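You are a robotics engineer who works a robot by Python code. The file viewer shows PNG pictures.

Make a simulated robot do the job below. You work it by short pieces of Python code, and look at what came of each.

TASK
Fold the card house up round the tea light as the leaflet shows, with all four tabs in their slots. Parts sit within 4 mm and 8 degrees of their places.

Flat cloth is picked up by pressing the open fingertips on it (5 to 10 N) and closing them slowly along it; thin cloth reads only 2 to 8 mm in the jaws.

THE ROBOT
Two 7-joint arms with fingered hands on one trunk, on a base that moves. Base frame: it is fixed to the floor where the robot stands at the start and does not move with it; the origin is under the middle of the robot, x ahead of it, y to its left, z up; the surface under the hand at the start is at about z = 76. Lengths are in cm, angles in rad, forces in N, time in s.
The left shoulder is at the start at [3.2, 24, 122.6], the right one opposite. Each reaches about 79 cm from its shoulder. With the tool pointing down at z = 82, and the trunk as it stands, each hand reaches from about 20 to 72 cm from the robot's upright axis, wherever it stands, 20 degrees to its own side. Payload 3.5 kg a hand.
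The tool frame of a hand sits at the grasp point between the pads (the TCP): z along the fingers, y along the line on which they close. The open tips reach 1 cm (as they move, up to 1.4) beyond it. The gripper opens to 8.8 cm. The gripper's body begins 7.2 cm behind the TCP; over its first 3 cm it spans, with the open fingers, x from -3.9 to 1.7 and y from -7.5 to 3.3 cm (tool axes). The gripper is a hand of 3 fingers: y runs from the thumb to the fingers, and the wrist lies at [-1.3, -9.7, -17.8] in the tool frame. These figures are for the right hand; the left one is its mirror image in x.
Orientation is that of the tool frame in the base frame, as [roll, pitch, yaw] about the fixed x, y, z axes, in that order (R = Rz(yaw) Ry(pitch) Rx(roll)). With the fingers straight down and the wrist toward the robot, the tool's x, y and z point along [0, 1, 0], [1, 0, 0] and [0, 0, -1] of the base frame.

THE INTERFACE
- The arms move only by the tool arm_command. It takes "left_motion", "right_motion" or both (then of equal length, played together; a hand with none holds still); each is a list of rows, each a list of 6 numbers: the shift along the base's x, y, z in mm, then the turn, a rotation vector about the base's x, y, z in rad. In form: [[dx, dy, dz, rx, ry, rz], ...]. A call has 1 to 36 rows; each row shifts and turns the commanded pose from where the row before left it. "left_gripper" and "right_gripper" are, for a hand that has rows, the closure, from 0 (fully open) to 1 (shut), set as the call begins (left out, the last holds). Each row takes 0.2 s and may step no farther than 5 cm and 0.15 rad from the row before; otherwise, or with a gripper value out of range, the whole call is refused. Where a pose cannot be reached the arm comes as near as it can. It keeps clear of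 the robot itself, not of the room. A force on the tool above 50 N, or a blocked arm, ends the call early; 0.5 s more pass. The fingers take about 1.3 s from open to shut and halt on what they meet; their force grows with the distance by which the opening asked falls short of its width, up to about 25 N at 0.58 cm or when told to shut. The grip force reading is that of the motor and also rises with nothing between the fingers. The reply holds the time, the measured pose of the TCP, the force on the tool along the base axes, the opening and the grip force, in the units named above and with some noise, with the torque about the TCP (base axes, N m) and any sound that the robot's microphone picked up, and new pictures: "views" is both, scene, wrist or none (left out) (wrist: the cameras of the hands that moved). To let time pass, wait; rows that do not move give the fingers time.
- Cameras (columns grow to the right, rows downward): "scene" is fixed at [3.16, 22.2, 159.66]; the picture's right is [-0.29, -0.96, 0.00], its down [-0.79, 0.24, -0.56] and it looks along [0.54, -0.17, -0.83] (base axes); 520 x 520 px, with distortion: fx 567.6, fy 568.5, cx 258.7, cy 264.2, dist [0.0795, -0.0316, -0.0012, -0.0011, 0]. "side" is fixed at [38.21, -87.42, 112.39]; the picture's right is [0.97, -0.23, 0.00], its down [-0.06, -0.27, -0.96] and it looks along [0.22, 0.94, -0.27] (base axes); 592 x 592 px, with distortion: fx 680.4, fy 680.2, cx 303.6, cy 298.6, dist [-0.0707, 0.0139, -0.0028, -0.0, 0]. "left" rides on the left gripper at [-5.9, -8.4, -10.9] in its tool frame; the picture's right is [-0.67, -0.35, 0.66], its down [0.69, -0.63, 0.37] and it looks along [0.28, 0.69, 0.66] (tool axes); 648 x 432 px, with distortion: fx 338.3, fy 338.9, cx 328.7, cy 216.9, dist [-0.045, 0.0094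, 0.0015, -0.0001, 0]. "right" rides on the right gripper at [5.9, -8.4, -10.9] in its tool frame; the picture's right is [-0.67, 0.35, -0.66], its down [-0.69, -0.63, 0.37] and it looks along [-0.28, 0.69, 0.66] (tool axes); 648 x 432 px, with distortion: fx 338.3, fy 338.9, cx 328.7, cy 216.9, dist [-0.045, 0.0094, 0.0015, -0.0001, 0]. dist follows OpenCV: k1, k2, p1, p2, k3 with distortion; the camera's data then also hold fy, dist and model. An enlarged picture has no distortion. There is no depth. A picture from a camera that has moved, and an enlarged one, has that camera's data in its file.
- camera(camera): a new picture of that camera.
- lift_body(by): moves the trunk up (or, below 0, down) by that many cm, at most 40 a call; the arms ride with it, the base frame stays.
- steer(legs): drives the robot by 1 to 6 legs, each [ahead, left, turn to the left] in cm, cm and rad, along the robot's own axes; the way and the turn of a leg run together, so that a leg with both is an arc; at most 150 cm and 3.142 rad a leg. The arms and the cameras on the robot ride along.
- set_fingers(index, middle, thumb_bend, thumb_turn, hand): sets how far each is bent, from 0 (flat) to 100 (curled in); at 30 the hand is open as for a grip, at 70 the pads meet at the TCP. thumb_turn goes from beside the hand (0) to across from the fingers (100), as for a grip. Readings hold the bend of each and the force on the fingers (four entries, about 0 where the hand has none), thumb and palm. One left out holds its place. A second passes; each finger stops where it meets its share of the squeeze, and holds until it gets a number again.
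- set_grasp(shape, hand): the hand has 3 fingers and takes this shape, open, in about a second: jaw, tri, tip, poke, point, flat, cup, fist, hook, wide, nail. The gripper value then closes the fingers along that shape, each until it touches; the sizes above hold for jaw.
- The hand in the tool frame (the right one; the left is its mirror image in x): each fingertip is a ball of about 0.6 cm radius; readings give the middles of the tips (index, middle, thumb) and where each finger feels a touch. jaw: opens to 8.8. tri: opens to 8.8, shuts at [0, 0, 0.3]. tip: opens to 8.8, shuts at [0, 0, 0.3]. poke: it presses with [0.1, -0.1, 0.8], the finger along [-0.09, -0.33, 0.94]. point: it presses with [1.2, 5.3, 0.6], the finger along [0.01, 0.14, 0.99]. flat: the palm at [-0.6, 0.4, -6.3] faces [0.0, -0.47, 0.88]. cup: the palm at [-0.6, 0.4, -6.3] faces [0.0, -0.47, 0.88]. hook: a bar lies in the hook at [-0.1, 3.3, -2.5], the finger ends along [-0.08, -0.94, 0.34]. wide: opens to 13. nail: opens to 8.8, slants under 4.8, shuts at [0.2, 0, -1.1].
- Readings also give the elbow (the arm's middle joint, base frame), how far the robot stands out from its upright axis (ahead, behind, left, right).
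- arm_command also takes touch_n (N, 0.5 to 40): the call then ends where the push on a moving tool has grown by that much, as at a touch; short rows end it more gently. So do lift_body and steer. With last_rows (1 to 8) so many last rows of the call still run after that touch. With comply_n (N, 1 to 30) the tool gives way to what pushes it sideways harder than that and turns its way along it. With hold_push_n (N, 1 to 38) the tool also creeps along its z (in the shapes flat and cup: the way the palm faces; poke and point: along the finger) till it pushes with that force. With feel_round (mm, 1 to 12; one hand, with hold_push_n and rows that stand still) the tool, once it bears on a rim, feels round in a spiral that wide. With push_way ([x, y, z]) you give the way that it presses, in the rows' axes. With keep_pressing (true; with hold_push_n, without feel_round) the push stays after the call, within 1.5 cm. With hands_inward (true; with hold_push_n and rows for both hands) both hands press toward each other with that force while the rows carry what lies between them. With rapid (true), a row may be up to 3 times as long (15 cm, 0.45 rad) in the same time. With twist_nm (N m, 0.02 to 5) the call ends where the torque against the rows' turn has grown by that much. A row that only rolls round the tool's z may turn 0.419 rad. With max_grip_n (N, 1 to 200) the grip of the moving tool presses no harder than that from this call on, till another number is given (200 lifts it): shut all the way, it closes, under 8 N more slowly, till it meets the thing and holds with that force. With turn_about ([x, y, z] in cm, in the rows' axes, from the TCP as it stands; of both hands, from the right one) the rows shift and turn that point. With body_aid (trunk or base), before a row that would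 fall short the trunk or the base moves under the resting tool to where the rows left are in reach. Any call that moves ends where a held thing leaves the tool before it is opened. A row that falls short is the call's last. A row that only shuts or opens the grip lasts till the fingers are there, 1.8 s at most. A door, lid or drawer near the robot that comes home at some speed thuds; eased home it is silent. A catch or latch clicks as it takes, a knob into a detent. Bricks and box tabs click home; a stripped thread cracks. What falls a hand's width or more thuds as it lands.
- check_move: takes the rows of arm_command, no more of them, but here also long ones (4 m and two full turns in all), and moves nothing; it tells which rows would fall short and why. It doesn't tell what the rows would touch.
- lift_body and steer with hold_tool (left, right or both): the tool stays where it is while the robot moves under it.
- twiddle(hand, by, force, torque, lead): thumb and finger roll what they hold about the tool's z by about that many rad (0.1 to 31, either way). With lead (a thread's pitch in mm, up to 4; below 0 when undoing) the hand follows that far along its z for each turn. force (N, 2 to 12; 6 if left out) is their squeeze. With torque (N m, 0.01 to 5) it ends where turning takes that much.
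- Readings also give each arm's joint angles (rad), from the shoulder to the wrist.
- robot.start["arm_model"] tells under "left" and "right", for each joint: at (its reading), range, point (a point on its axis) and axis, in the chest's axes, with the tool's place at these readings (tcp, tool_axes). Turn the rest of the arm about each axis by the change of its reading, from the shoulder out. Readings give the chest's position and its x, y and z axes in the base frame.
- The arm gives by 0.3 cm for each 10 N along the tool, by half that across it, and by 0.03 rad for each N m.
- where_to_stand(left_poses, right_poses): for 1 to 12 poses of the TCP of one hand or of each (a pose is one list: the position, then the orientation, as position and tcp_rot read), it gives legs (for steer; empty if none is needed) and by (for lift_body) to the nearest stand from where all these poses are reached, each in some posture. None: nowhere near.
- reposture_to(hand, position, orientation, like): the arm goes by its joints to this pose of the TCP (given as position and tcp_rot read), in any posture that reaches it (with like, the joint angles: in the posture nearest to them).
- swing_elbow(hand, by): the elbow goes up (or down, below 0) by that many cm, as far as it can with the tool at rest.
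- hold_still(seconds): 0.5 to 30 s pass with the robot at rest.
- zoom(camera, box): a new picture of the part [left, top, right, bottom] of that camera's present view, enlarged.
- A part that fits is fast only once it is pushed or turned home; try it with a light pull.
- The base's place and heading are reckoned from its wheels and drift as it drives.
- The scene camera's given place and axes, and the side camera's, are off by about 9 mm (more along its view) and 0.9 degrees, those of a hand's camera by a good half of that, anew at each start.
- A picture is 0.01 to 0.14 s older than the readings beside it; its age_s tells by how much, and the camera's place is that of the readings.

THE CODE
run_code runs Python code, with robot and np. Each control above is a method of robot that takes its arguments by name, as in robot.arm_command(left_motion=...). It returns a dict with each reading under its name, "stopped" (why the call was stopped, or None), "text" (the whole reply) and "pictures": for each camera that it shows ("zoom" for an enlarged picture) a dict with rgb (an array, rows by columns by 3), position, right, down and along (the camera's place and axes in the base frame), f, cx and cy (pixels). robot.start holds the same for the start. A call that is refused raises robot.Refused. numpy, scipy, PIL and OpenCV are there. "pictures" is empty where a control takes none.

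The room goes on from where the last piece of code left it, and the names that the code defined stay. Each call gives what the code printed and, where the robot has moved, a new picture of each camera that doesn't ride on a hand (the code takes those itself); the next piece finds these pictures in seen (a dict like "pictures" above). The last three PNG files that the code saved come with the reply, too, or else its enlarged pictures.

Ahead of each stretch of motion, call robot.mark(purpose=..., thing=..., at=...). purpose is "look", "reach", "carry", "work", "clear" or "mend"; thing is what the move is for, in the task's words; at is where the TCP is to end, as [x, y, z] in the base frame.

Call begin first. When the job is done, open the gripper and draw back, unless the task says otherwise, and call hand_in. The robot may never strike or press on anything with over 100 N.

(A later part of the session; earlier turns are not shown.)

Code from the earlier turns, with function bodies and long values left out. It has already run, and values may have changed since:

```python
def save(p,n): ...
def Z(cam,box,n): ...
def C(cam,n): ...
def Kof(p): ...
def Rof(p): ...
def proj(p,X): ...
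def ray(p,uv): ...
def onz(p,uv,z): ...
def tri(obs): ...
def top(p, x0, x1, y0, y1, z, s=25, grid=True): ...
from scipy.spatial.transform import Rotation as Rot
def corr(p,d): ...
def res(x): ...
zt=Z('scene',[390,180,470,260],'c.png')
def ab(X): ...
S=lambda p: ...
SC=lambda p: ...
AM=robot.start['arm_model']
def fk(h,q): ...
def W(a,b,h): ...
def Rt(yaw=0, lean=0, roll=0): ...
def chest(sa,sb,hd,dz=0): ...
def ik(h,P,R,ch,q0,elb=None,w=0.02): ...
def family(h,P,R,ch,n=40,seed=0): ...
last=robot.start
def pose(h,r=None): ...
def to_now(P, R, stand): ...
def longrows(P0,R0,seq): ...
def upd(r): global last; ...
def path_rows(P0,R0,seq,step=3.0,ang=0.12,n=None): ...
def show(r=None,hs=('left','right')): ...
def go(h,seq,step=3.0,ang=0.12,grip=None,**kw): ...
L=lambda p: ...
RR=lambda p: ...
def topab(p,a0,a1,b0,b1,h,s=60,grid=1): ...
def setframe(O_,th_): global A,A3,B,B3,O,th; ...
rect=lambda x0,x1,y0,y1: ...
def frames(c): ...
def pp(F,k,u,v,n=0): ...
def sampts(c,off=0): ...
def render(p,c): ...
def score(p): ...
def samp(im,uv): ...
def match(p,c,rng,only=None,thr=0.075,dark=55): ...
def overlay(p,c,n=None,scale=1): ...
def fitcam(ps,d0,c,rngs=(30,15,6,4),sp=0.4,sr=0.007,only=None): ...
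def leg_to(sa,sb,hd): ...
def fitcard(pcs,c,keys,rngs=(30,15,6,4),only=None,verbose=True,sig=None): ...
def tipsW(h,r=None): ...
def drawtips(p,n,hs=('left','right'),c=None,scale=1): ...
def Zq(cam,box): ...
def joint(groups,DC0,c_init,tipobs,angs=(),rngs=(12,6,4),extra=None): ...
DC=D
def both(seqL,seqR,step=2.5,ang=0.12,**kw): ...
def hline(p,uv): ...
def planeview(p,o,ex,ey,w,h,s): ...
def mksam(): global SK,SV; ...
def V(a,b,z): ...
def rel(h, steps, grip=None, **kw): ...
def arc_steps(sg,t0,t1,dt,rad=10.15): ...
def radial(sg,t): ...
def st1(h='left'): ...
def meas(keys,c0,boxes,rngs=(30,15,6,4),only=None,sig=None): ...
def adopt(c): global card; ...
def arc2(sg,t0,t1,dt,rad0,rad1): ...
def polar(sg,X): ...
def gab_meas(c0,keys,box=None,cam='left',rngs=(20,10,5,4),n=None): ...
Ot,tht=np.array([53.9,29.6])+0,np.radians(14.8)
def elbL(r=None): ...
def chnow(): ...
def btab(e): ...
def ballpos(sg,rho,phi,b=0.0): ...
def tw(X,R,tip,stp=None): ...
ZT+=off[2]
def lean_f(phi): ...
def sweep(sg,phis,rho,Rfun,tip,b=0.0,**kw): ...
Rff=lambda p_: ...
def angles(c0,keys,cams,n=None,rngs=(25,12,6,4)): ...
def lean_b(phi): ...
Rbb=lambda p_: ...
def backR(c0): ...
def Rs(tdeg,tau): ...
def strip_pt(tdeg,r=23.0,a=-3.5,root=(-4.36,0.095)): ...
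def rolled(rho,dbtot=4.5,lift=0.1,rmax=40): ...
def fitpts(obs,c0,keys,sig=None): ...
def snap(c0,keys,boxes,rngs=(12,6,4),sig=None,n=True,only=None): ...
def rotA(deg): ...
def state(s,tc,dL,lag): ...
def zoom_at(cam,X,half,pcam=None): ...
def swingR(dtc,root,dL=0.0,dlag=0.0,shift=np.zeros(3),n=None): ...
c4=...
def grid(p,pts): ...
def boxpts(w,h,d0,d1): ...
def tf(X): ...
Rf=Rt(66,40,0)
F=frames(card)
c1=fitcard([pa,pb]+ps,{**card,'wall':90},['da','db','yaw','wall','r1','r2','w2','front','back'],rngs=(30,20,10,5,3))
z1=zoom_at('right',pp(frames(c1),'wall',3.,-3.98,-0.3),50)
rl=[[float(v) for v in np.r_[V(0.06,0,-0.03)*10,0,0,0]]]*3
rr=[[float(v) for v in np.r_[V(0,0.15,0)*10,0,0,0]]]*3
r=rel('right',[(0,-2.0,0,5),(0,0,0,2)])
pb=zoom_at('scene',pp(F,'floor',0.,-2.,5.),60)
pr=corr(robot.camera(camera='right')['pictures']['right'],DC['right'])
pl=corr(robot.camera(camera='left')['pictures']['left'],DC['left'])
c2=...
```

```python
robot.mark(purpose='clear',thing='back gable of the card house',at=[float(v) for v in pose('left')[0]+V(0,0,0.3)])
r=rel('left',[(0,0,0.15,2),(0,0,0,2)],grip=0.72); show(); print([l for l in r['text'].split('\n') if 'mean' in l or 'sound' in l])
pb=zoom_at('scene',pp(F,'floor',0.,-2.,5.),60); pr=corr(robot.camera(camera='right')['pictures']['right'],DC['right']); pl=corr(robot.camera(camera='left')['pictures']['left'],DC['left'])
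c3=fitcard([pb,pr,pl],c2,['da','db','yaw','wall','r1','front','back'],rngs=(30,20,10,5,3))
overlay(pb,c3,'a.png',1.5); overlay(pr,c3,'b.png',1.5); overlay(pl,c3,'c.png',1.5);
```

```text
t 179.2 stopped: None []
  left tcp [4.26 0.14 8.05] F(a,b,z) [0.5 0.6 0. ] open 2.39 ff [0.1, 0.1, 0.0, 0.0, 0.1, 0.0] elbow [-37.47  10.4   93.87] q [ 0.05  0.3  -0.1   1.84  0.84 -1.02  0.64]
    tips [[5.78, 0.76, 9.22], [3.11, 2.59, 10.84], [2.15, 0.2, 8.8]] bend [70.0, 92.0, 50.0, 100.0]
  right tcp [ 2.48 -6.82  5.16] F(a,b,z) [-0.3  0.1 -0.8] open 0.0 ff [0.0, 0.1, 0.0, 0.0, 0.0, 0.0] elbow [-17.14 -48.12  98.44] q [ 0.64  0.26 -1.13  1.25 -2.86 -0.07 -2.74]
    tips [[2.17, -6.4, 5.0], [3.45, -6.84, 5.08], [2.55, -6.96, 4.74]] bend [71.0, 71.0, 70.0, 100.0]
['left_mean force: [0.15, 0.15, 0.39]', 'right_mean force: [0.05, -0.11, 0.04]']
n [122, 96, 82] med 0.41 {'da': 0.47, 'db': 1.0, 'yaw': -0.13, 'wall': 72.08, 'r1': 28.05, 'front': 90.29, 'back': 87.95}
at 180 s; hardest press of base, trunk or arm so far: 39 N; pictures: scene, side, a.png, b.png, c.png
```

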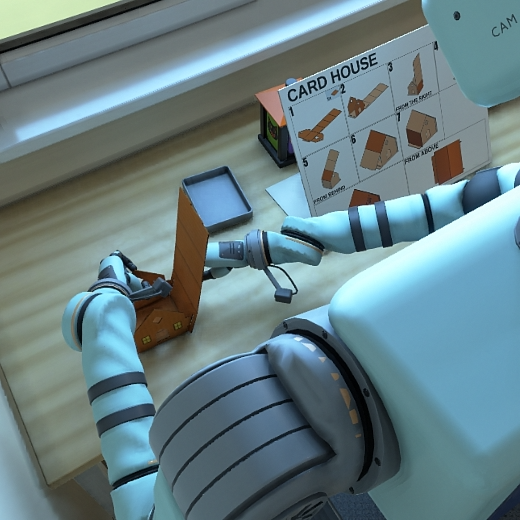

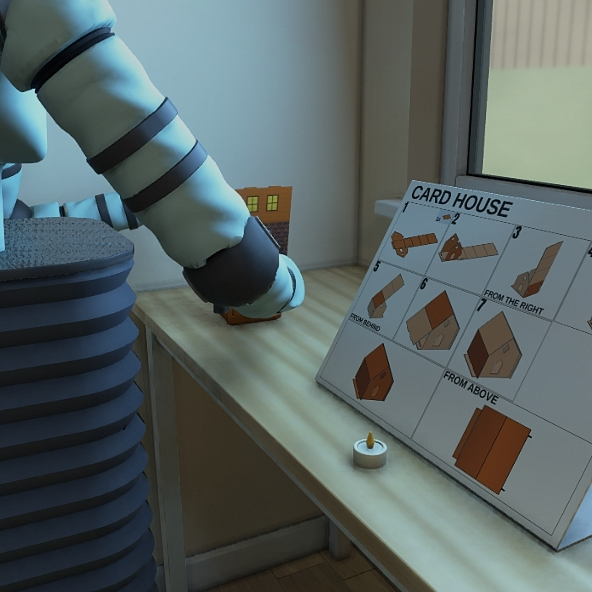

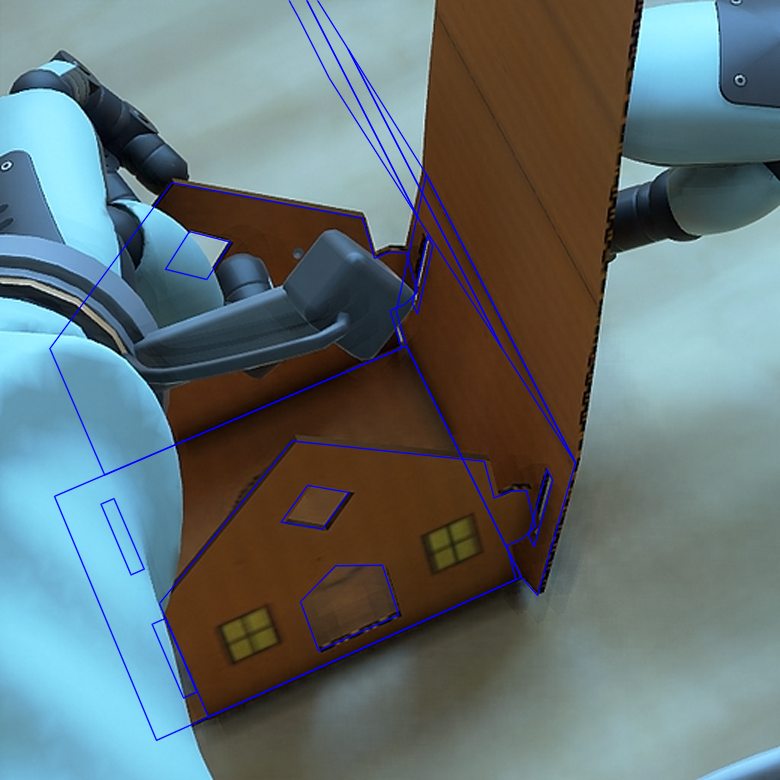

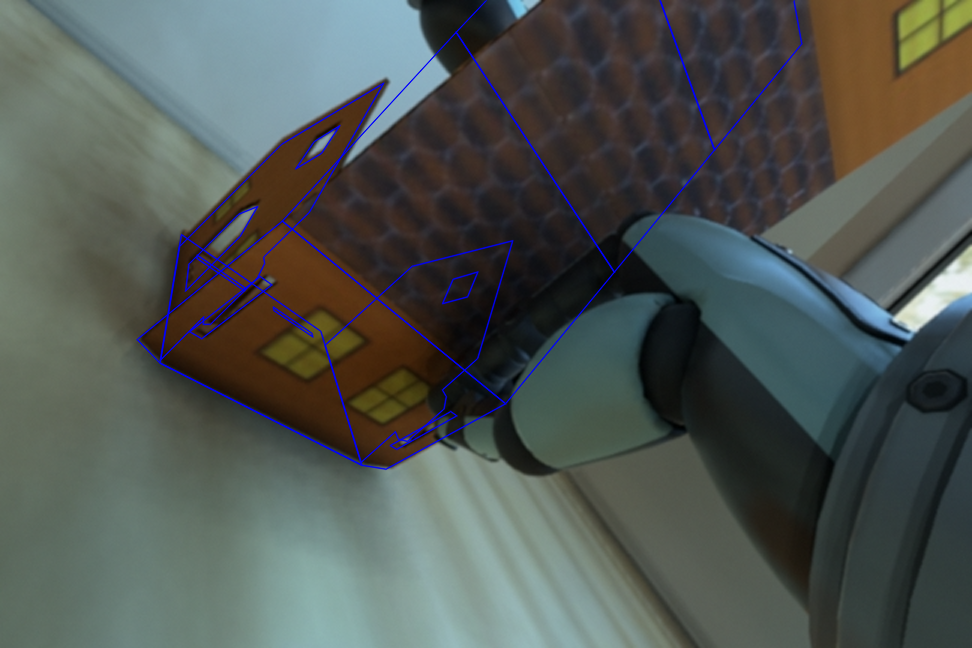

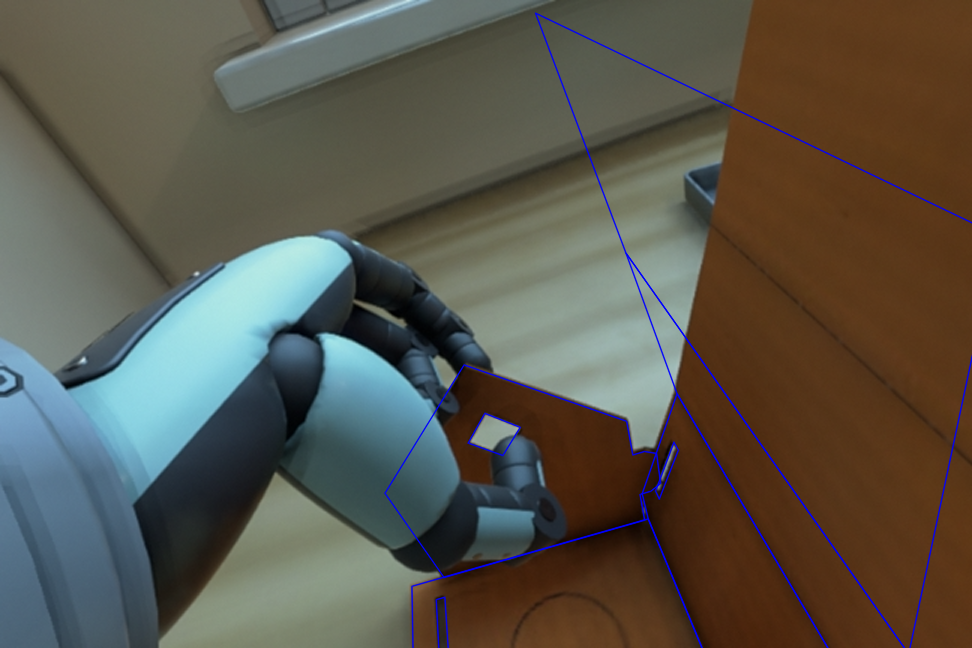

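```python
pb2=zoom_at('scene',pp(F,'floor',0.,-6.,10.),85); pa=zoom_at('side',pp(F,'floor',0.,-6.,11.),95)
c3=fitcard([pb,pb2,pr,pl,pa],{**c3,'wall':68,'r1':6,'r2':0,'w2':0},['da','db','yaw','wall','r1','r2','w2','front','back'],rngs=(30,20,10,5,3))
c3b=fitcard([pb,pb2,pr,pl,pa],c3,['da','db','dz','tilta','tiltb','yaw','wall','r1','r2','w2','front','back'],rngs=(5,3))
overlay(pb2,c3,'a.png',1.5); overlay(pr,c3,'b.png',1.5); overlay(pa,c3,'c.png',1.3)
Fk=frames(c3); o,U,Vv,N=Fk['wall']; PR,RR_=pose('right'); tr=np.array(last['right_fingertips'])@RR_.T+PR
print('tip gap',np.round(-(tr-o)@N-0.695,2),'u',np.round((tr-o)@U,2))
```

```text
n [193, 286, 120, 113, 116] med 0.62 {'da': 0.42, 'db': 1.0, 'yaw': -0.31, 'wall': 72.96, 'r1': 4.46, 'r2': 1.75, 'w2': -1.18, 'front': 90.64, 'back': 87.71}
n [202, 293, 152, 113, 125] med 0.61 {'da': 0.44, 'db': 1.0, 'dz': 0.14, 'tilta': -0.32, 'tiltb': 0.05, 'yaw': -0.14, 'wall': 72.14, 'r1': 5.68, 'r2': 0.67, 'w2': 0.36, 'front': 90.86, 'back': 88.53}
tip gap [0.81 1.19 1.41] u [5.54 5.75 5.45]
at 180 s; hardest press of base, trunk or arm so far: 39 N; pictures: a.png, b.png, c.png
```

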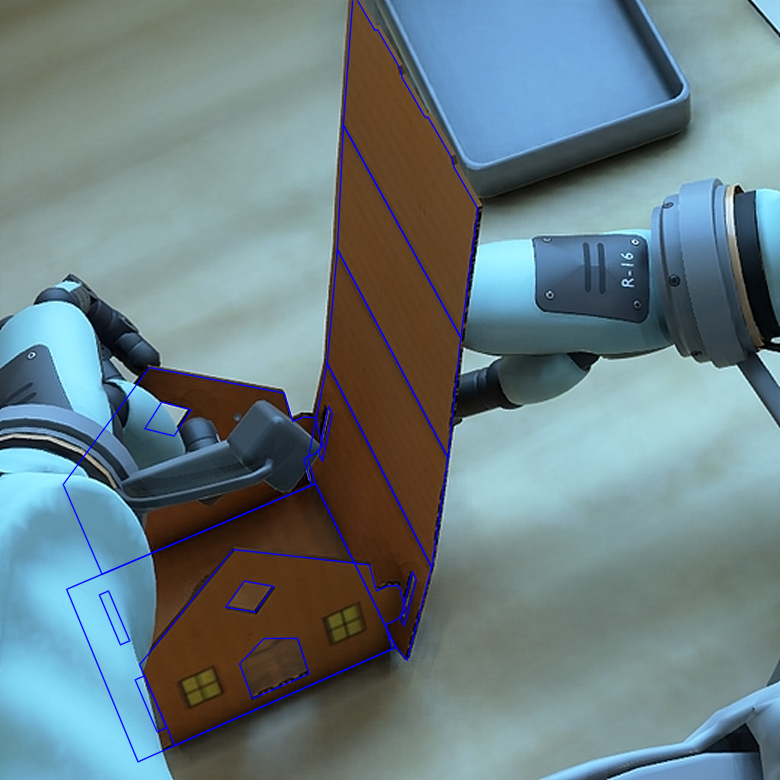

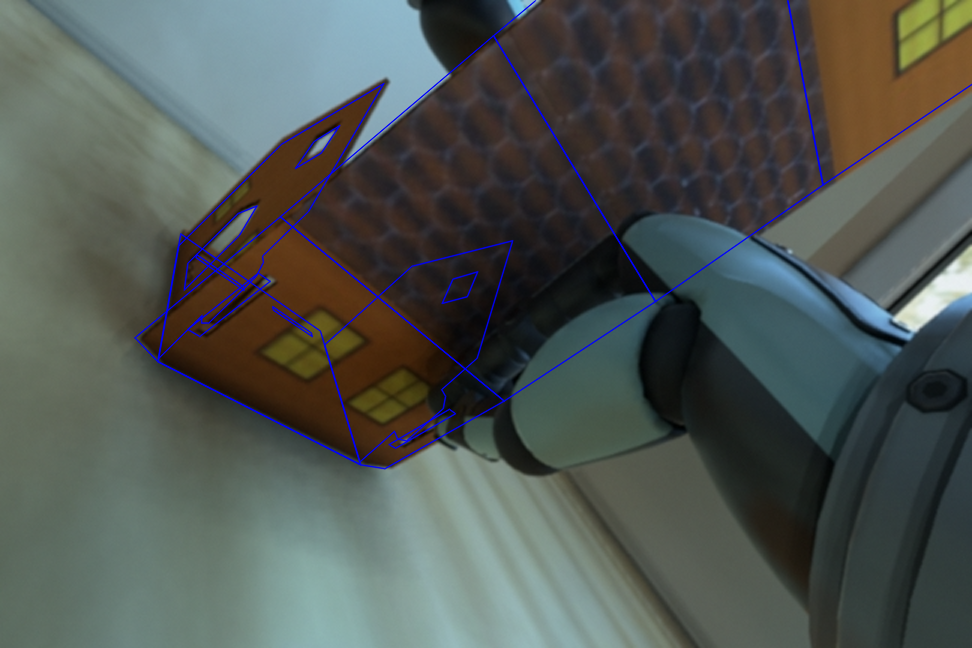

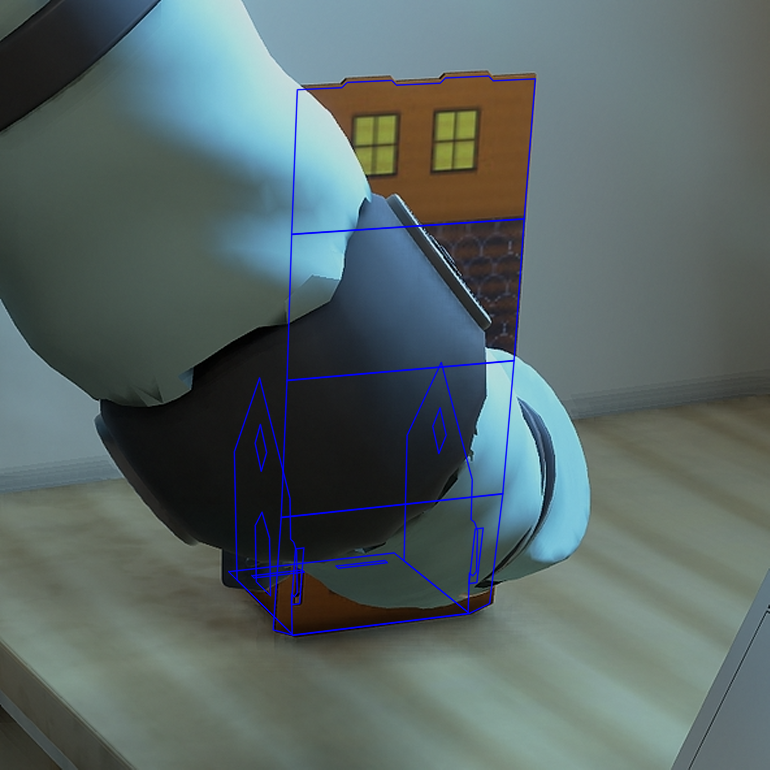

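```python
print(last['right_touch'],last['left_touch'])
robot.mark(purpose='clear',thing='slotted wall of the card house',at=[float(v) for v in pose('right')[0]+V(-1.5,-2.6,0.8)])
r=rel('right',[(-0.3,-0.8,0.1,2),(-1.2,-1.8,0.7,2)]); show(hs=('right',))
pb=zoom_at('scene',pp(F,'floor',0.,-2.,5.),60); pr=corr(robot.camera(camera='right')['pictures']['right'],DC['right']); pl=corr(robot.camera(camera='left')['pictures']['left'],DC['left'])
pb2=zoom_at('scene',pp(F,'floor',0.,-6.,10.),85); pa=zoom_at('side',pp(F,'floor',0.,-6.,11.),95)
c4=fitcard([pb,pb2,pr,pl,pa],c3,['da','db','dz','tilta','yaw','wall','r1','r2','w2','front','back'],rngs=(30,20,10,5,3))
overlay(pb2,c4,'a.png',1.5); overlay(pr,c4,'b.png',1.5); overlay(pl,c4,'c.png',1.5);
```

```text
Traceback (most recent call last):
  File "code101", line 1, in <module>
    print(last['right_touch'],last['left_touch'])
          ~~~~^^^^^^^^^^^^^^^
KeyError: 'right_touch'
at 180 s; hardest press of base, trunk or arm so far: 39 N; pictures: none, as the robot has not moved
```

```python
robot.mark(purpose='clear',thing='slotted wall of the card house',at=[float(v) for v in pose('right')[0]+V(-1.5,-2.6,0.8)])
r=rel('right',[(-0.3,-0.8,0.1,2),(-1.2,-1.8,0.7,2)]); show(hs=('right',))
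pb=zoom_at('scene',pp(F,'floor',0.,-2.,5.),60); pr=corr(robot.camera(camera='right')['pictures']['right'],DC['right']); pl=corr(robot.camera(camera='left')['pictures']['left'],DC['left'])
pb2=zoom_at('scene',pp(F,'floor',0.,-6.,10.),85); pa=zoom_at('side',pp(F,'floor',0.,-6.,11.),95)
c4=fitcard([pb,pb2,pr,pl,pa],c3,['da','db','dz','tilta','yaw','wall','r1','r2','w2','front','back'],rngs=(30,20,10,5,3))
overlay(pb2,c4,'a.png',1.5); overlay(pr,c4,'b.png',1.5); overlay(pl,c4,'c.png',1.5);
```

```text
t 181.5 stopped: None []
  right tcp [ 1.1  -9.46  5.97] F(a,b,z) [0.3 0.  0.3] open 0.0 ff [0.0, 0.0, 0.0, 0.0, 0.0, 0.0] elbow [-18.28 -51.53  97.93] q [ 0.58  0.36 -1.11  1.41 -2.88 -0.01 -2.77]
    tips [[0.61, -9.22, 5.79], [1.96, -9.56, 5.81], [1.17, -9.6, 5.55]] bend [71.0, 71.0, 70.0, 100.0]
n [156, 184, 189, 112, 21] med 0.48 {'da': 0.47, 'db': 1.01, 'dz': 0.59, 'tilta': 3.83, 'yaw': -0.32, 'wall': 62.75, 'r1': 6.65, 'r2': 0.58, 'w2': 44.38, 'front': 91.31, 'back': 89.58}
at 183 s; hardest press of base, trunk or arm so far: 39 N; pictures: scene, side, a.png, b.png, c.png
```

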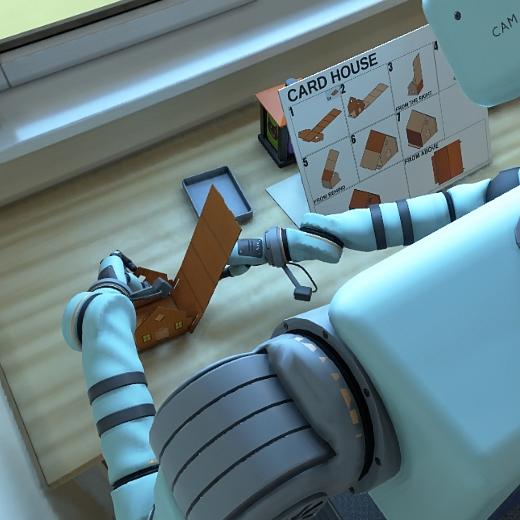

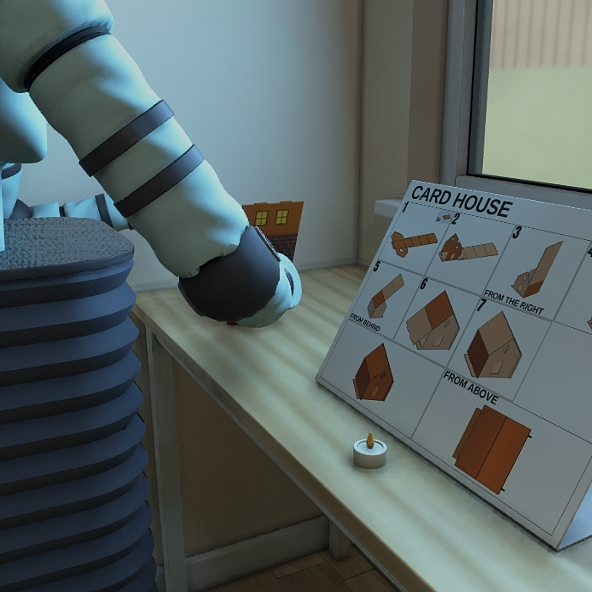

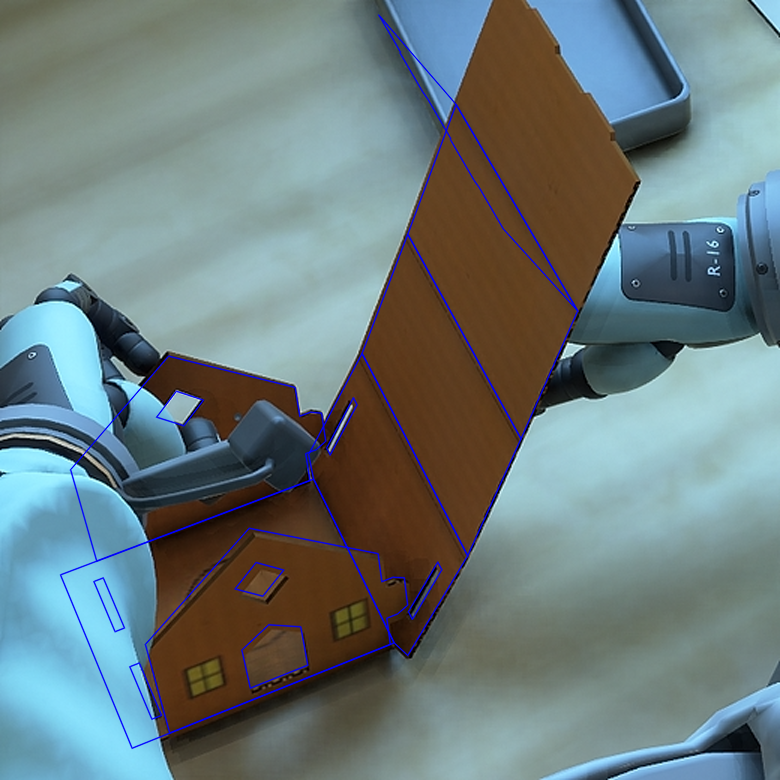

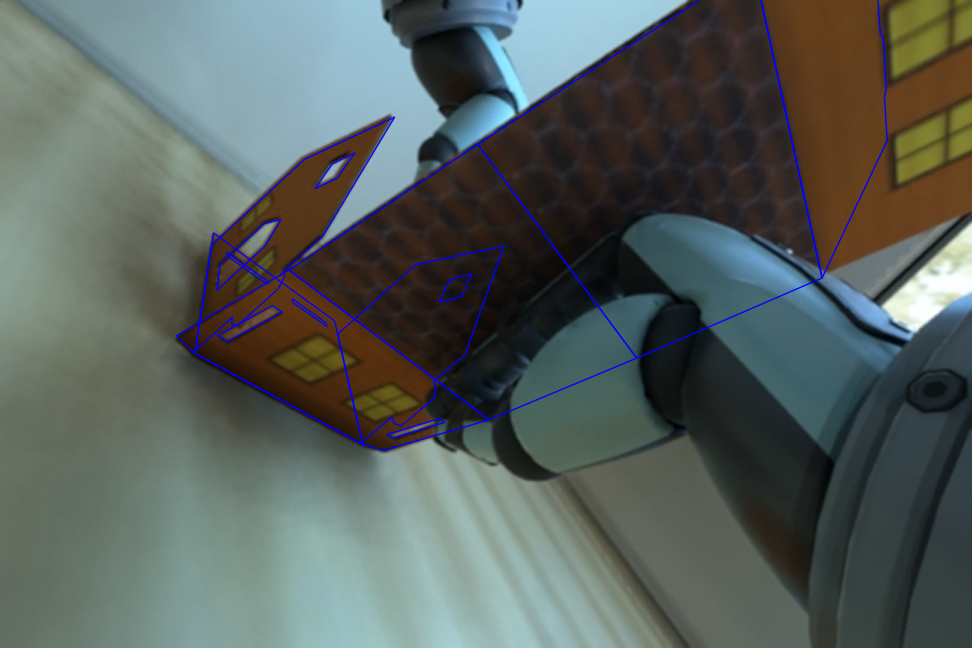

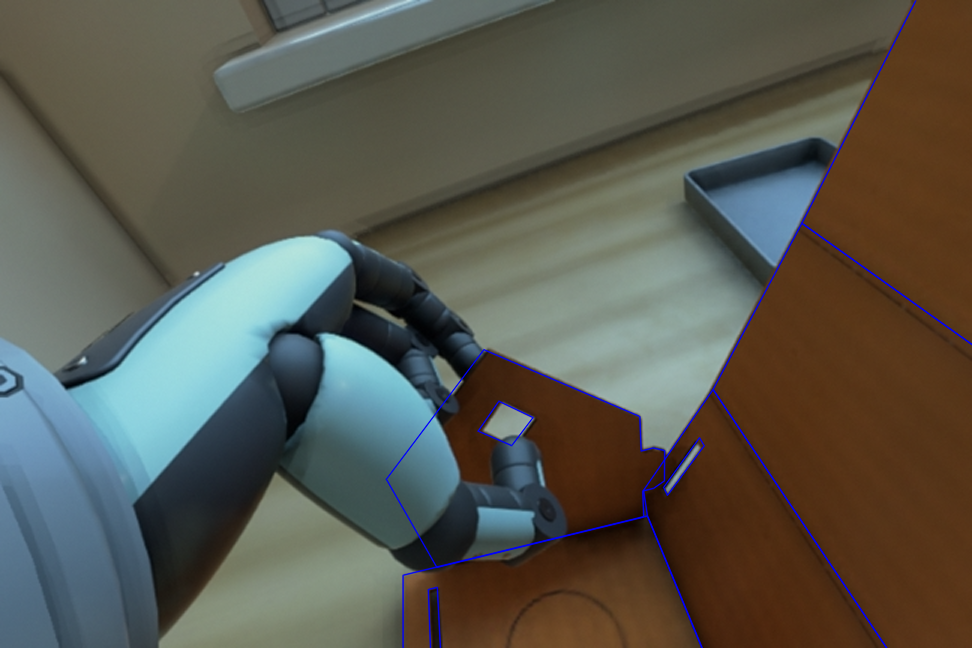

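```python
c4=fitcard([pb,pb2,pr,pl],{**c4,'w2':0},['da','db','dz','tilta','yaw','wall','r1','r2','w2','front','back'],rngs=(10,5,3))
Xt=np.r_[Ot+(-8.6)*np.array([np.cos(tht),np.sin(tht)])+(-55.8)*np.array([-np.sin(tht),np.cos(tht)]),ZT+1.5]
zs=zoom_at('scene',Xt,22); zd=zoom_at('side',Xt,32)
save(zs,'a.png'); save(zd,'b.png')
print(Xt, ab(Xt), AM['right']['range'], AM['left']['range'])
for h in('left','right'):
    q=np.array(last[h+'_joint angles']); p,R,pts,ax=fk(h,q); Rch,pch=chnow(); print(h,np.round(ab(pts@Rch.T+pch)-[0,0,ZT],1).tolist())
```

```text
n [155, 253, 187, 113] med 0.49 {'da': 0.48, 'db': 1.02, 'dz': 0.59, 'tilta': 3.93, 'yaw': -0.35, 'wall': 62.76, 'r1': 6.78, 'r2': 0.31, 'w2': 1.4, 'front': 91.21, 'back': 89.58}
[ 59.83919215 -26.5455786   77.31429429] [[ -3.68 -52.83  77.31]] [[-1.15192, 2.96706], [-0.40143, 2.56563], [-2.56563, 2.56563], [0.03491, 2.51327], [-2.86234, 2.86234], [-2.86234, 2.86234], [-3.00197, 3.00197]] [[-1.15192, 2.96706], [-0.40143, 2.56563], [-2.56563, 2.56563], [0.03491, 2.51327], [-2.86234, 2.86234], [-2.86234, 2.86234], [-3.00197, 3.00197]]
left [[-39.2, -5.2, 46.9], [-39.6, 1.5, 46.9], [-39.9, 4.2, 38.3], [-37.6, 10.4, 18.1], [-28.1, 10.2, 17.3], [-9.2, 8.1, 21.4], [-5.0, 6.5, 18.2]]
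right [[-36.5, -39.7, 46.9], [-34.9, -46.3, 47.1], [-30.2, -48.7, 39.8], [-18.4, -51.5, 22.3], [-13.4, -44.5, 18.0], [-5.7, -27.3, 13.5], [-3.5, -22.4, 12.3]]
at 185 s; hardest press of base, trunk or arm so far: 39 N; pictures: a.png, b.png
```

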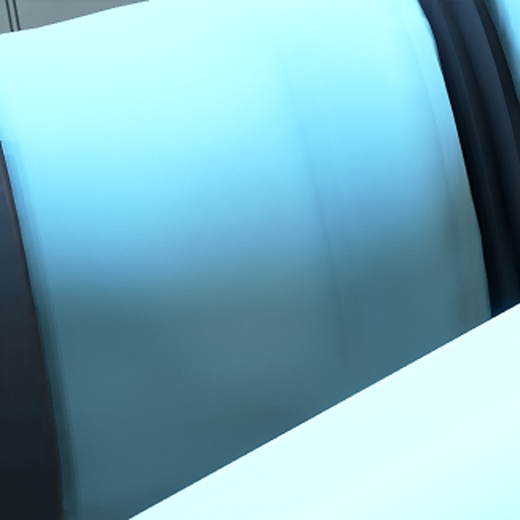

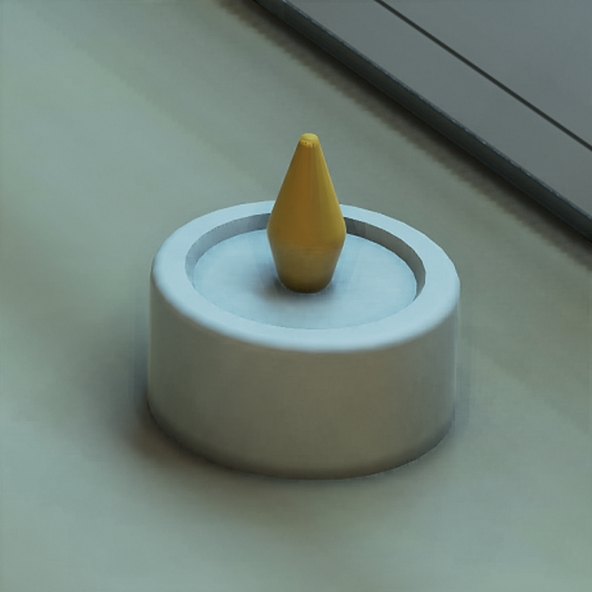

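```python
im=np.asarray(zt['rgb']).astype(float); save(zt,'a.png'); print(im.shape)
print('base centre on table',ab(onz(zd,(301,404),ZT))[0])
def simik(h,q0,poses,ch=None,nsub=1):
    Rch,pch=ch or chnow(); q=np.array(q0,float); rg=np.array(AM[h]['range']); out=[]
    for P,R in poses:
        Pl=Rch.T@(P-pch); Rl=Rch.T@R
        for it in range(12):
            p,Rr,pts,ax=fk(h,q); e=np.r_[(Pl-p)/100,Rot.from_matrix(Rl@Rr.T).as_rotvec()*0.3]
            if np.linalg.norm(e)<1e-4: break
            J=np.vstack([np.cross(ax,(p-pts)/100).T,0.3*ax.T]); free=np.ones(7,bool)
            for _ in range(4):
                Jf=J*free; dq=Jf.T@np.linalg.solve(Jf@Jf.T+1e-5*np.eye(6),e); bad=((q+dq<rg[:,0])|(q+dq>rg[:,1]))&free
                if not bad.any(): break
                free&=~bad
            q=np.clip(q+np.clip(dq,-.2,.2),rg[:,0],rg[:,1])
        out.append((q.copy(),pts@Rch.T+pch,np.linalg.norm(e)))
    return out
def interp(P0,R0,seq,step=3.0,ang=0.12):
    out=[]; P,R=P0.copy(),R0.copy()
    for r_ in path_rows(P0,R0,seq,step,ang):
        P=P+np.array(r_[:3])/10; R=Rot.from_rotvec(r_[3:]).as_matrix()@R; out.append((P,R))
    return out
def sim(h,seq,q0=None,start=None,ch=None,every=None):
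    st=start or pose(h); q=q0 if q0 is not None else last[h+'_joint angles']
    for w in seq:
        o=simik(h,q,interp(*st,[w]),ch); q=o[-1][0]; st=(w[0],w[1])
        print('  tcp',np.round(ab(w[0])[0]-[0,0,ZT],1),'q',np.round(q,2),'elbow_t',tf(o[-1][1][3])[0],'wrist_t',tf(o[-1][1][5])[0],'err',round(max(x[2] for x in o)*100,2))
    return q
# validation on the last long move of the right arm
q0=np.array([1.51,0.83,-1.61,1.98,-2.5,0.26,-2.53]); p,R,_,_=fk('right',q0); Rch,pch=chnow()
sim('right',[(W(1.2,-13.0,18),Rf),(W(2.3,-9.6,7.5),Rf),(W(2.5,-7.6,5.15),Rf)],q0,(Rch@p+pch,Rch@R)); print('seen [0.64 0.29 -1.13 1.27 -2.86 -0.07 -2.73]')
```

```text
(520, 520, 3)
base centre on table [ -3.57 -52.73  75.81]
  tcp [  1.2 -13.   18. ] q [ 0.65  0.59 -1.02  1.86 -2.81  0.33 -2.83] elbow_t [-21.2 -59.4  26.3] wrist_t [ -8.5 -33.7  25.4] err 0.01
  tcp [ 2.3 -9.6  7.5] q [ 0.63  0.38 -1.12  1.42 -2.78  0.01 -2.82] elbow_t [-21.8 -53.6  23.4] wrist_t [ -7.1 -30.4  14.9] err 0.0
  tcp [ 2.5 -7.6  5.1] q [ 0.64  0.28 -1.14  1.26 -2.77 -0.08 -2.81] elbow_t [-21.6 -50.7  22.9] wrist_t [ -6.8 -28.4  12.5] err 0.0
seen [0.64 0.29 -1.13 1.27 -2.86 -0.07 -2.73]
at 185 s; hardest press of base, trunk or arm so far: 39 N; pictures: a.png
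```

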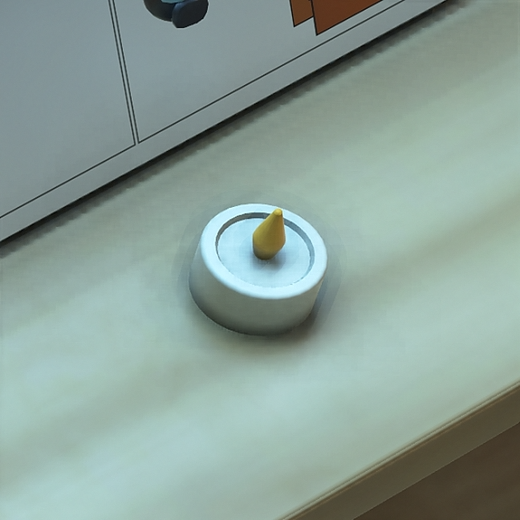

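```python
ztc=corr(zt,DC['scene'])
for a_,b_ in (((278,211),(309,137)),((265,252),(305,280)),((264.5,250),(305,276))):
    Xx,e=tri([(ztc,a_),(zd,b_)]); print(np.round(ab(Xx)[0]-[0,0,ZT],2),np.round(e,2))
TL=W(-3.6,-52.75,0)
print('right fetch')
for yaw in (0,30,50,70):
    print('yaw',yaw); Rp=Rt(yaw,4,0)
    q=sim('right',[(W(-7,-18,12),Rt(66,25,0)),(W(-7,-38,12),Rt((66+yaw)/2,10,0)),(TL+V(0,0,7),Rp),(TL+V(0,0,1),Rp),(TL+V(-2,2,8),Rp),(W(-9,-25,8),Rt(60,4,0)),(W(-10,0,1),Rt(60,4,0))])
print('left')
for yaw in (-45,-57):
    sim('left',[(W(3,2,14),Rt(0,6,20)),(W(-10,1,12),Rt(yaw,6,0)),(W(-10,0,1),Rt(yaw,6,0)),(W(-8,2,13),Rt(yaw,6,0)),(W(0.4,1.5,13),Rt(yaw,6,0)),(W(0.4,1,1.2),Rt(yaw,6,0))])
```

```text
[ -3.54 -52.57   3.36] [0.05 0.05]
[ -3.55 -52.62   1.54] [0.05 0.05]
[ -3.53 -52.61   1.59] [0.03 0.03]
right fetch
yaw 0
  tcp [ -7. -18.  12.] q [ 0.49  0.69 -1.06  2.06 -2.86  0.63 -2.99] elbow_t [-25.9 -62.8  25.2] wrist_t [-15.  -36.2  24. ] err 0.89
  tcp [ -7. -38.  12.] q [-0.05  0.97 -0.47  2.33 -2.86  0.96 -2.99] elbow_t [-40.1 -71.1  28.7] wrist_t [-19.5 -51.   28. ] err 3.24
  tcp [ -3.6 -52.8   7. ] q [-0.26  0.92 -0.15  2.09 -2.86  0.97 -2.87] elbow_t [-45.5 -70.6  28.8] wrist_t [-18.8 -61.1  24.5] err 4.64
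  tcp [ -3.6 -52.8   1. ] q [-0.16  0.95 -0.36  1.89 -2.86  0.76 -2.67] elbow_t [-43.  -70.9  28.7] wrist_t [-17.9 -61.4  18.6] err 5.13
  tcp [ -5.6 -50.8   8. ] q [-0.31  0.95 -0.18  2.14 -2.86  0.89 -2.67] elbow_t [-46.6 -71.1  29.8] wrist_t [-20.6 -60.2  24.2] err 6.48
  tcp [ -9. -25.   8.] q [ 0.84  0.87 -1.41  2.12 -2.86  0.86 -2.67] elbow_t [-19.3 -65.2  33.5] wrist_t [-14.4 -38.1  25.5] err 5.58
  tcp [-10.  -0.   1.] q [ 1.23  0.04 -1.79  1.29 -2.86  0.79 -2.15] elbow_t [-13.4 -32.9  37.7] wrist_t [-16.6 -10.6  19.9] err 9.73
yaw 30
  tcp [ -7. -18.  12.] q [ 0.49  0.69 -1.06  2.06 -2.86  0.63 -2.99] elbow_t [-25.9 -62.8  25.2] wrist_t [-15.  -36.2  24. ] err 0.89
  tcp [ -7. -38.  12.] q [ 0.14  1.13 -0.71  2.33 -2.82  0.8  -2.94] elbow_t [-35.7 -73.2  32.7] wrist_t [-19.  -50.4  27.8] err 0.91
  tcp [ -3.6 -52.8   7. ] q [-0.04  1.3  -0.56  2.06 -2.63  0.55 -2.82] elbow_t [-39.3 -75.5  37.1] wrist_t [-17.8 -61.6  24.1] err 0.0
  tcp [ -3.6 -52.8   1. ] q [-0.01  1.15 -0.65  1.88 -2.66  0.46 -2.88] elbow_t [-39.2 -73.7  32.9] wrist_t [-17.8 -61.6  18.1] err 0.0
  tcp [ -5.6 -50.8   8. ] q [-0.12  1.27 -0.5   2.16 -2.76  0.65 -2.78] elbow_t [-40.8 -75.3  36.4] wrist_t [-19.7 -59.4  25.1] err 0.0
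  tcp [ -9. -25.   8.] q [ 0.68  0.85 -1.25  2.12 -2.83  0.92 -2.86] elbow_t [-22.2 -65.6  30.6] wrist_t [-14.6 -38.4  25.3] err 2.27
  tcp [-10.  -0.   1.] q [ 0.72  0.58 -1.28  1.94 -2.83  0.91 -2.86] elbow_t [-20.  -58.7  26.9] wrist_t [-14.3 -30.8  23.4] err 18.17
yaw 50
  tcp [ -7. -18.  12.] q [ 0.49  0.69 -1.06  2.06 -2.86  0.63 -2.99] elbow_t [-25.9 -62.8  25.2] wrist_t [-15.  -36.2  24. ] err 0.89
  tcp [ -7. -38.  12.] q [ 0.36  1.28 -0.94  2.28 -2.6   0.57 -2.98] elbow_t [-32.  -74.5  37.2] wrist_t [-17.2 -51.7  27.8] err 0.52
  tcp [ -3.6 -52.8   7. ] q [ 0.78  1.53 -1.59  1.96 -2.13  0.02 -3.  ] elbow_t [-29.9 -75.6  46.1] wrist_t [-15.3 -64.4  24.1] err 0.01
  tcp [ -3.6 -52.8   1. ] q [ 0.64  1.37 -1.52  1.77 -2.19 -0.04 -2.99] elbow_t [-29.1 -74.7  41. ] wrist_t [-15.3 -64.4  18.1] err 0.0
  tcp [ -5.6 -50.8   8. ] q [ 0.46  1.53 -1.21  2.07 -2.32  0.19 -2.96] elbow_t [-33.  -76.3  44.4] wrist_t [-17.1 -62.3  25.1] err 0.0
  tcp [ -9. -25.   8.] q [ 0.63  0.83 -1.2   2.12 -2.86  0.96 -2.91] elbow_t [-23.1 -65.5  29.6] wrist_t [-15.  -38.3  25.2] err 1.91
  tcp [-10.  -0.   1.] q [ 1.29 -0.02 -1.9   1.29 -2.86  0.75 -1.99] elbow_t [-14.1 -31.   38.7] wrist_t [-17.5 -10.6  18.7] err 10.17
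yaw 70
  tcp [ -7. -18.  12.] q [ 0.49  0.69 -1.06  2.06 -2.86  0.63 -2.99] elbow_t [-25.9 -62.8  25.2] wrist_t [-15.  -36.2  24. ] err 0.89
  tcp [ -7. -38.  12.] q [ 0.77  1.37 -1.4   2.22 -2.39  0.3  -3.  ] elbow_t [-27.  -74.2  42.8] wrist_t [-15.2 -52.6  27.8] err 0.12
  tcp [ -3.6 -52.8   7. ] q [ 1.47  1.32 -2.47  1.8  -2.25 -0.45 -2.68] elbow_t [-21.  -71.1  50.9] wrist_t [-11.9 -66.2  24.1] err 0.01
  tcp [ -3.6 -52.8   1. ] q [ 1.24  1.2  -2.33  1.62 -2.17 -0.49 -2.76] elbow_t [-19.9 -70.3  45.3] wrist_t [-11.9 -66.2  18.1] err 0.0
  tcp [ -5.6 -50.8   8. ] q [ 1.46  1.38 -2.42  1.93 -2.23 -0.33 -2.8 ] elbow_t [-22.4 -72.   51.3] wrist_t [-13.7 -64.   25.1] err 0.0
  tcp [ -9. -25.   8.] q [ 0.61  0.83 -1.16  2.11 -2.82  0.96 -2.97] elbow_t [-23.7 -65.5  29.1] wrist_t [-14.6 -38.5  25.2] err 2.3
  tcp [-10.  -0.   1.] q [ 1.32 -0.06 -1.89  1.26 -2.82  0.7  -1.99] elbow_t [-13.  -36.4  35. ] wrist_t [-15.8 -12.6  19.1] err 4.49
left
  tcp [ 3.  2. 14.] q [ 0.14  0.47 -0.1   2.    1.   -1.38  0.75] elbow_t [-34.5  14.2  20.2] wrist_t [-8.3  6.5 29.2] err 0.0
  tcp [-10.   1.  12.] q [-0.11  0.76 -0.2   2.26  1.29 -1.27  0.02] elbow_t [-42.1  21.5  24.6] wrist_t [-17.1   7.9  28.7] err 0.0
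  tcp [-10.  -0.   1.] q [-0.15  0.58 -0.31  1.94  1.15 -1.03 -0.34] elbow_t [-43.9  16.9  21.3] wrist_t [-17.2   6.9  17.7] err 0.0
  tcp [-8.  2. 13.] q [-0.05  0.78 -0.18  2.21  1.35 -1.29  0.02] elbow_t [-40.1  22.   24.9] wrist_t [-15.1   8.8  29.7] err 0.0
  tcp [ 0.4  1.5 13. ] q [ 0.23  0.71 -0.26  1.94  1.39 -1.32 -0.  ] elbow_t [-32.2  19.9  24.4] wrist_t [-6.7  7.6 29.7] err 0.0
  tcp [0.4 1.  1.2] q [ 0.16  0.54 -0.32  1.63  1.26 -1.07 -0.38] elbow_t [-34.1  15.5  20.9] wrist_t [-6.8  7.1 17.9] err 0.0
  tcp [ 3.  2. 14.] q [ 0.14  0.47 -0.1   2.    1.   -1.38  0.75] elbow_t [-34.5  14.2  20.2] wrist_t [-8.3  6.5 29.2] err 0.0
  tcp [-10.   1.  12.] q [-0.05  0.8  -0.21  2.18  1.51 -1.31 -0.21] elbow_t [-40.2  22.4  25.4] wrist_t [-15.    9.1  28.7] err 0.0
  tcp [-10.  -0.   1.] q [-0.09  0.6  -0.3   1.88  1.38 -1.14 -0.56] elbow_t [-41.9  17.5  21.5] wrist_t [-15.1   8.1  17.7] err 0.0
  tcp [-8.  2. 13.] q [ 0.01  0.82 -0.2   2.13  1.57 -1.33 -0.21] elbow_t [-38.3  22.8  25.8] wrist_t [-12.9   9.9  29.7] err 0.0
  tcp [ 0.4  1.5 13. ] q [ 0.29  0.74 -0.28  1.85  1.61 -1.37 -0.23] elbow_t [-30.5  20.3  25.4] wrist_t [-4.6  8.7 29.7] err 0.0
  tcp [0.4 1.  1.2] q [ 0.22  0.55 -0.32  1.54  1.48 -1.19 -0.61] elbow_t [-32.2  15.7  21.5] wrist_t [-4.6  8.3 17.9] err 0.0
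at 185 s; hardest press of base, trunk or arm so far: 39 N; pictures: none, as the robot has not moved
```

```python
TL=W(-3.54,-52.6,0)
robot.mark(purpose='mend',thing='back gable of the card house',at=[float(v) for v in pose('left')[0]+V(0,0.62,-0.15)])
r=rel('left',[(0,0,0.35,2),(0,0,0,3)],grip=1.0,max_grip_n=15); show(hs=('left',))
r=rel('left',[(-0.1,0.62,-0.25,3),(0,0,-0.6,6)],touch_n=3.0); show(hs=('left',))
pb=zoom_at('scene',pp(F,'floor',0.,-2.,5.),60); pr=corr(robot.camera(camera='right')['pictures']['right'],DC['right']); pl=corr(robot.camera(camera='left')['pictures']['left'],DC['left'])
pb2=zoom_at('scene',pp(F,'floor',0.,-6.,10.),85)
c5=fitcard([pb,pb2,pr,pl],{**c4,'tilta':0,'dz':0.1,'back':95,'wall':64},['da','db','dz','tilta','tiltb','yaw','wall','r1','r2','w2','front','back'],rngs=(30,20,10,5,3))
overlay(pb2,c5,'a.png',1.5); overlay(pr,c5,'b.png',1.5); overlay(pl,c5,'c.png',1.5);
```

```text
t 186.1 stopped: None []
  left tcp [4.39 0.25 8.41] F(a,b,z) [0.1 0.4 0.4] open 0.01 ff [1.6, 0.0, 0.1, 0.0, 1.5, 0.0] elbow [-37.54  10.39  93.9 ] q [ 0.06  0.31 -0.1   1.85  0.84 -1.03  0.65]
    tips [[4.59, 0.54, 9.46], [3.2, 2.84, 11.38], [3.31, 0.43, 9.29]] bend [76.0, 93.0, 52.0, 100.0]
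t 188.3 stopped: stopped in row 8 (left hand): the force on the tool changed by as much as was asked; the commanded pose now lies on the row's line, as far along as the tool got []
  left tcp [4.22 0.8  8.06] F(a,b,z) [0.5 0.3 0.7] open 0.01 ff [11.7, 0.1, 0.0, 0.0, 11.5, 0.0] elbow [-37.46  10.75  93.77] q [ 0.05  0.32 -0.09  1.83  0.86 -1.01  0.63]
    tips [[4.22, 1.09, 9.19], [2.93, 3.74, 11.76], [3.16, 1.05, 9.0]] bend [76.0, 100.0, 51.0, 100.0]
n [105, 204, 133, 45] med 0.42 {'da': 0.59, 'db': 0.87, 'dz': 0.21, 'tilta': -6.89, 'tiltb': -0.47, 'yaw': 0.72, 'wall': 60.4, 'r1': -2.81, 'r2': 0.83, 'w2': 0.05, 'front': 94.46, 'back': 93.65}
at 189 s; hardest press of base, trunk or arm so far: 39 N; pictures: scene, side, a.png, b.png, c.png
```

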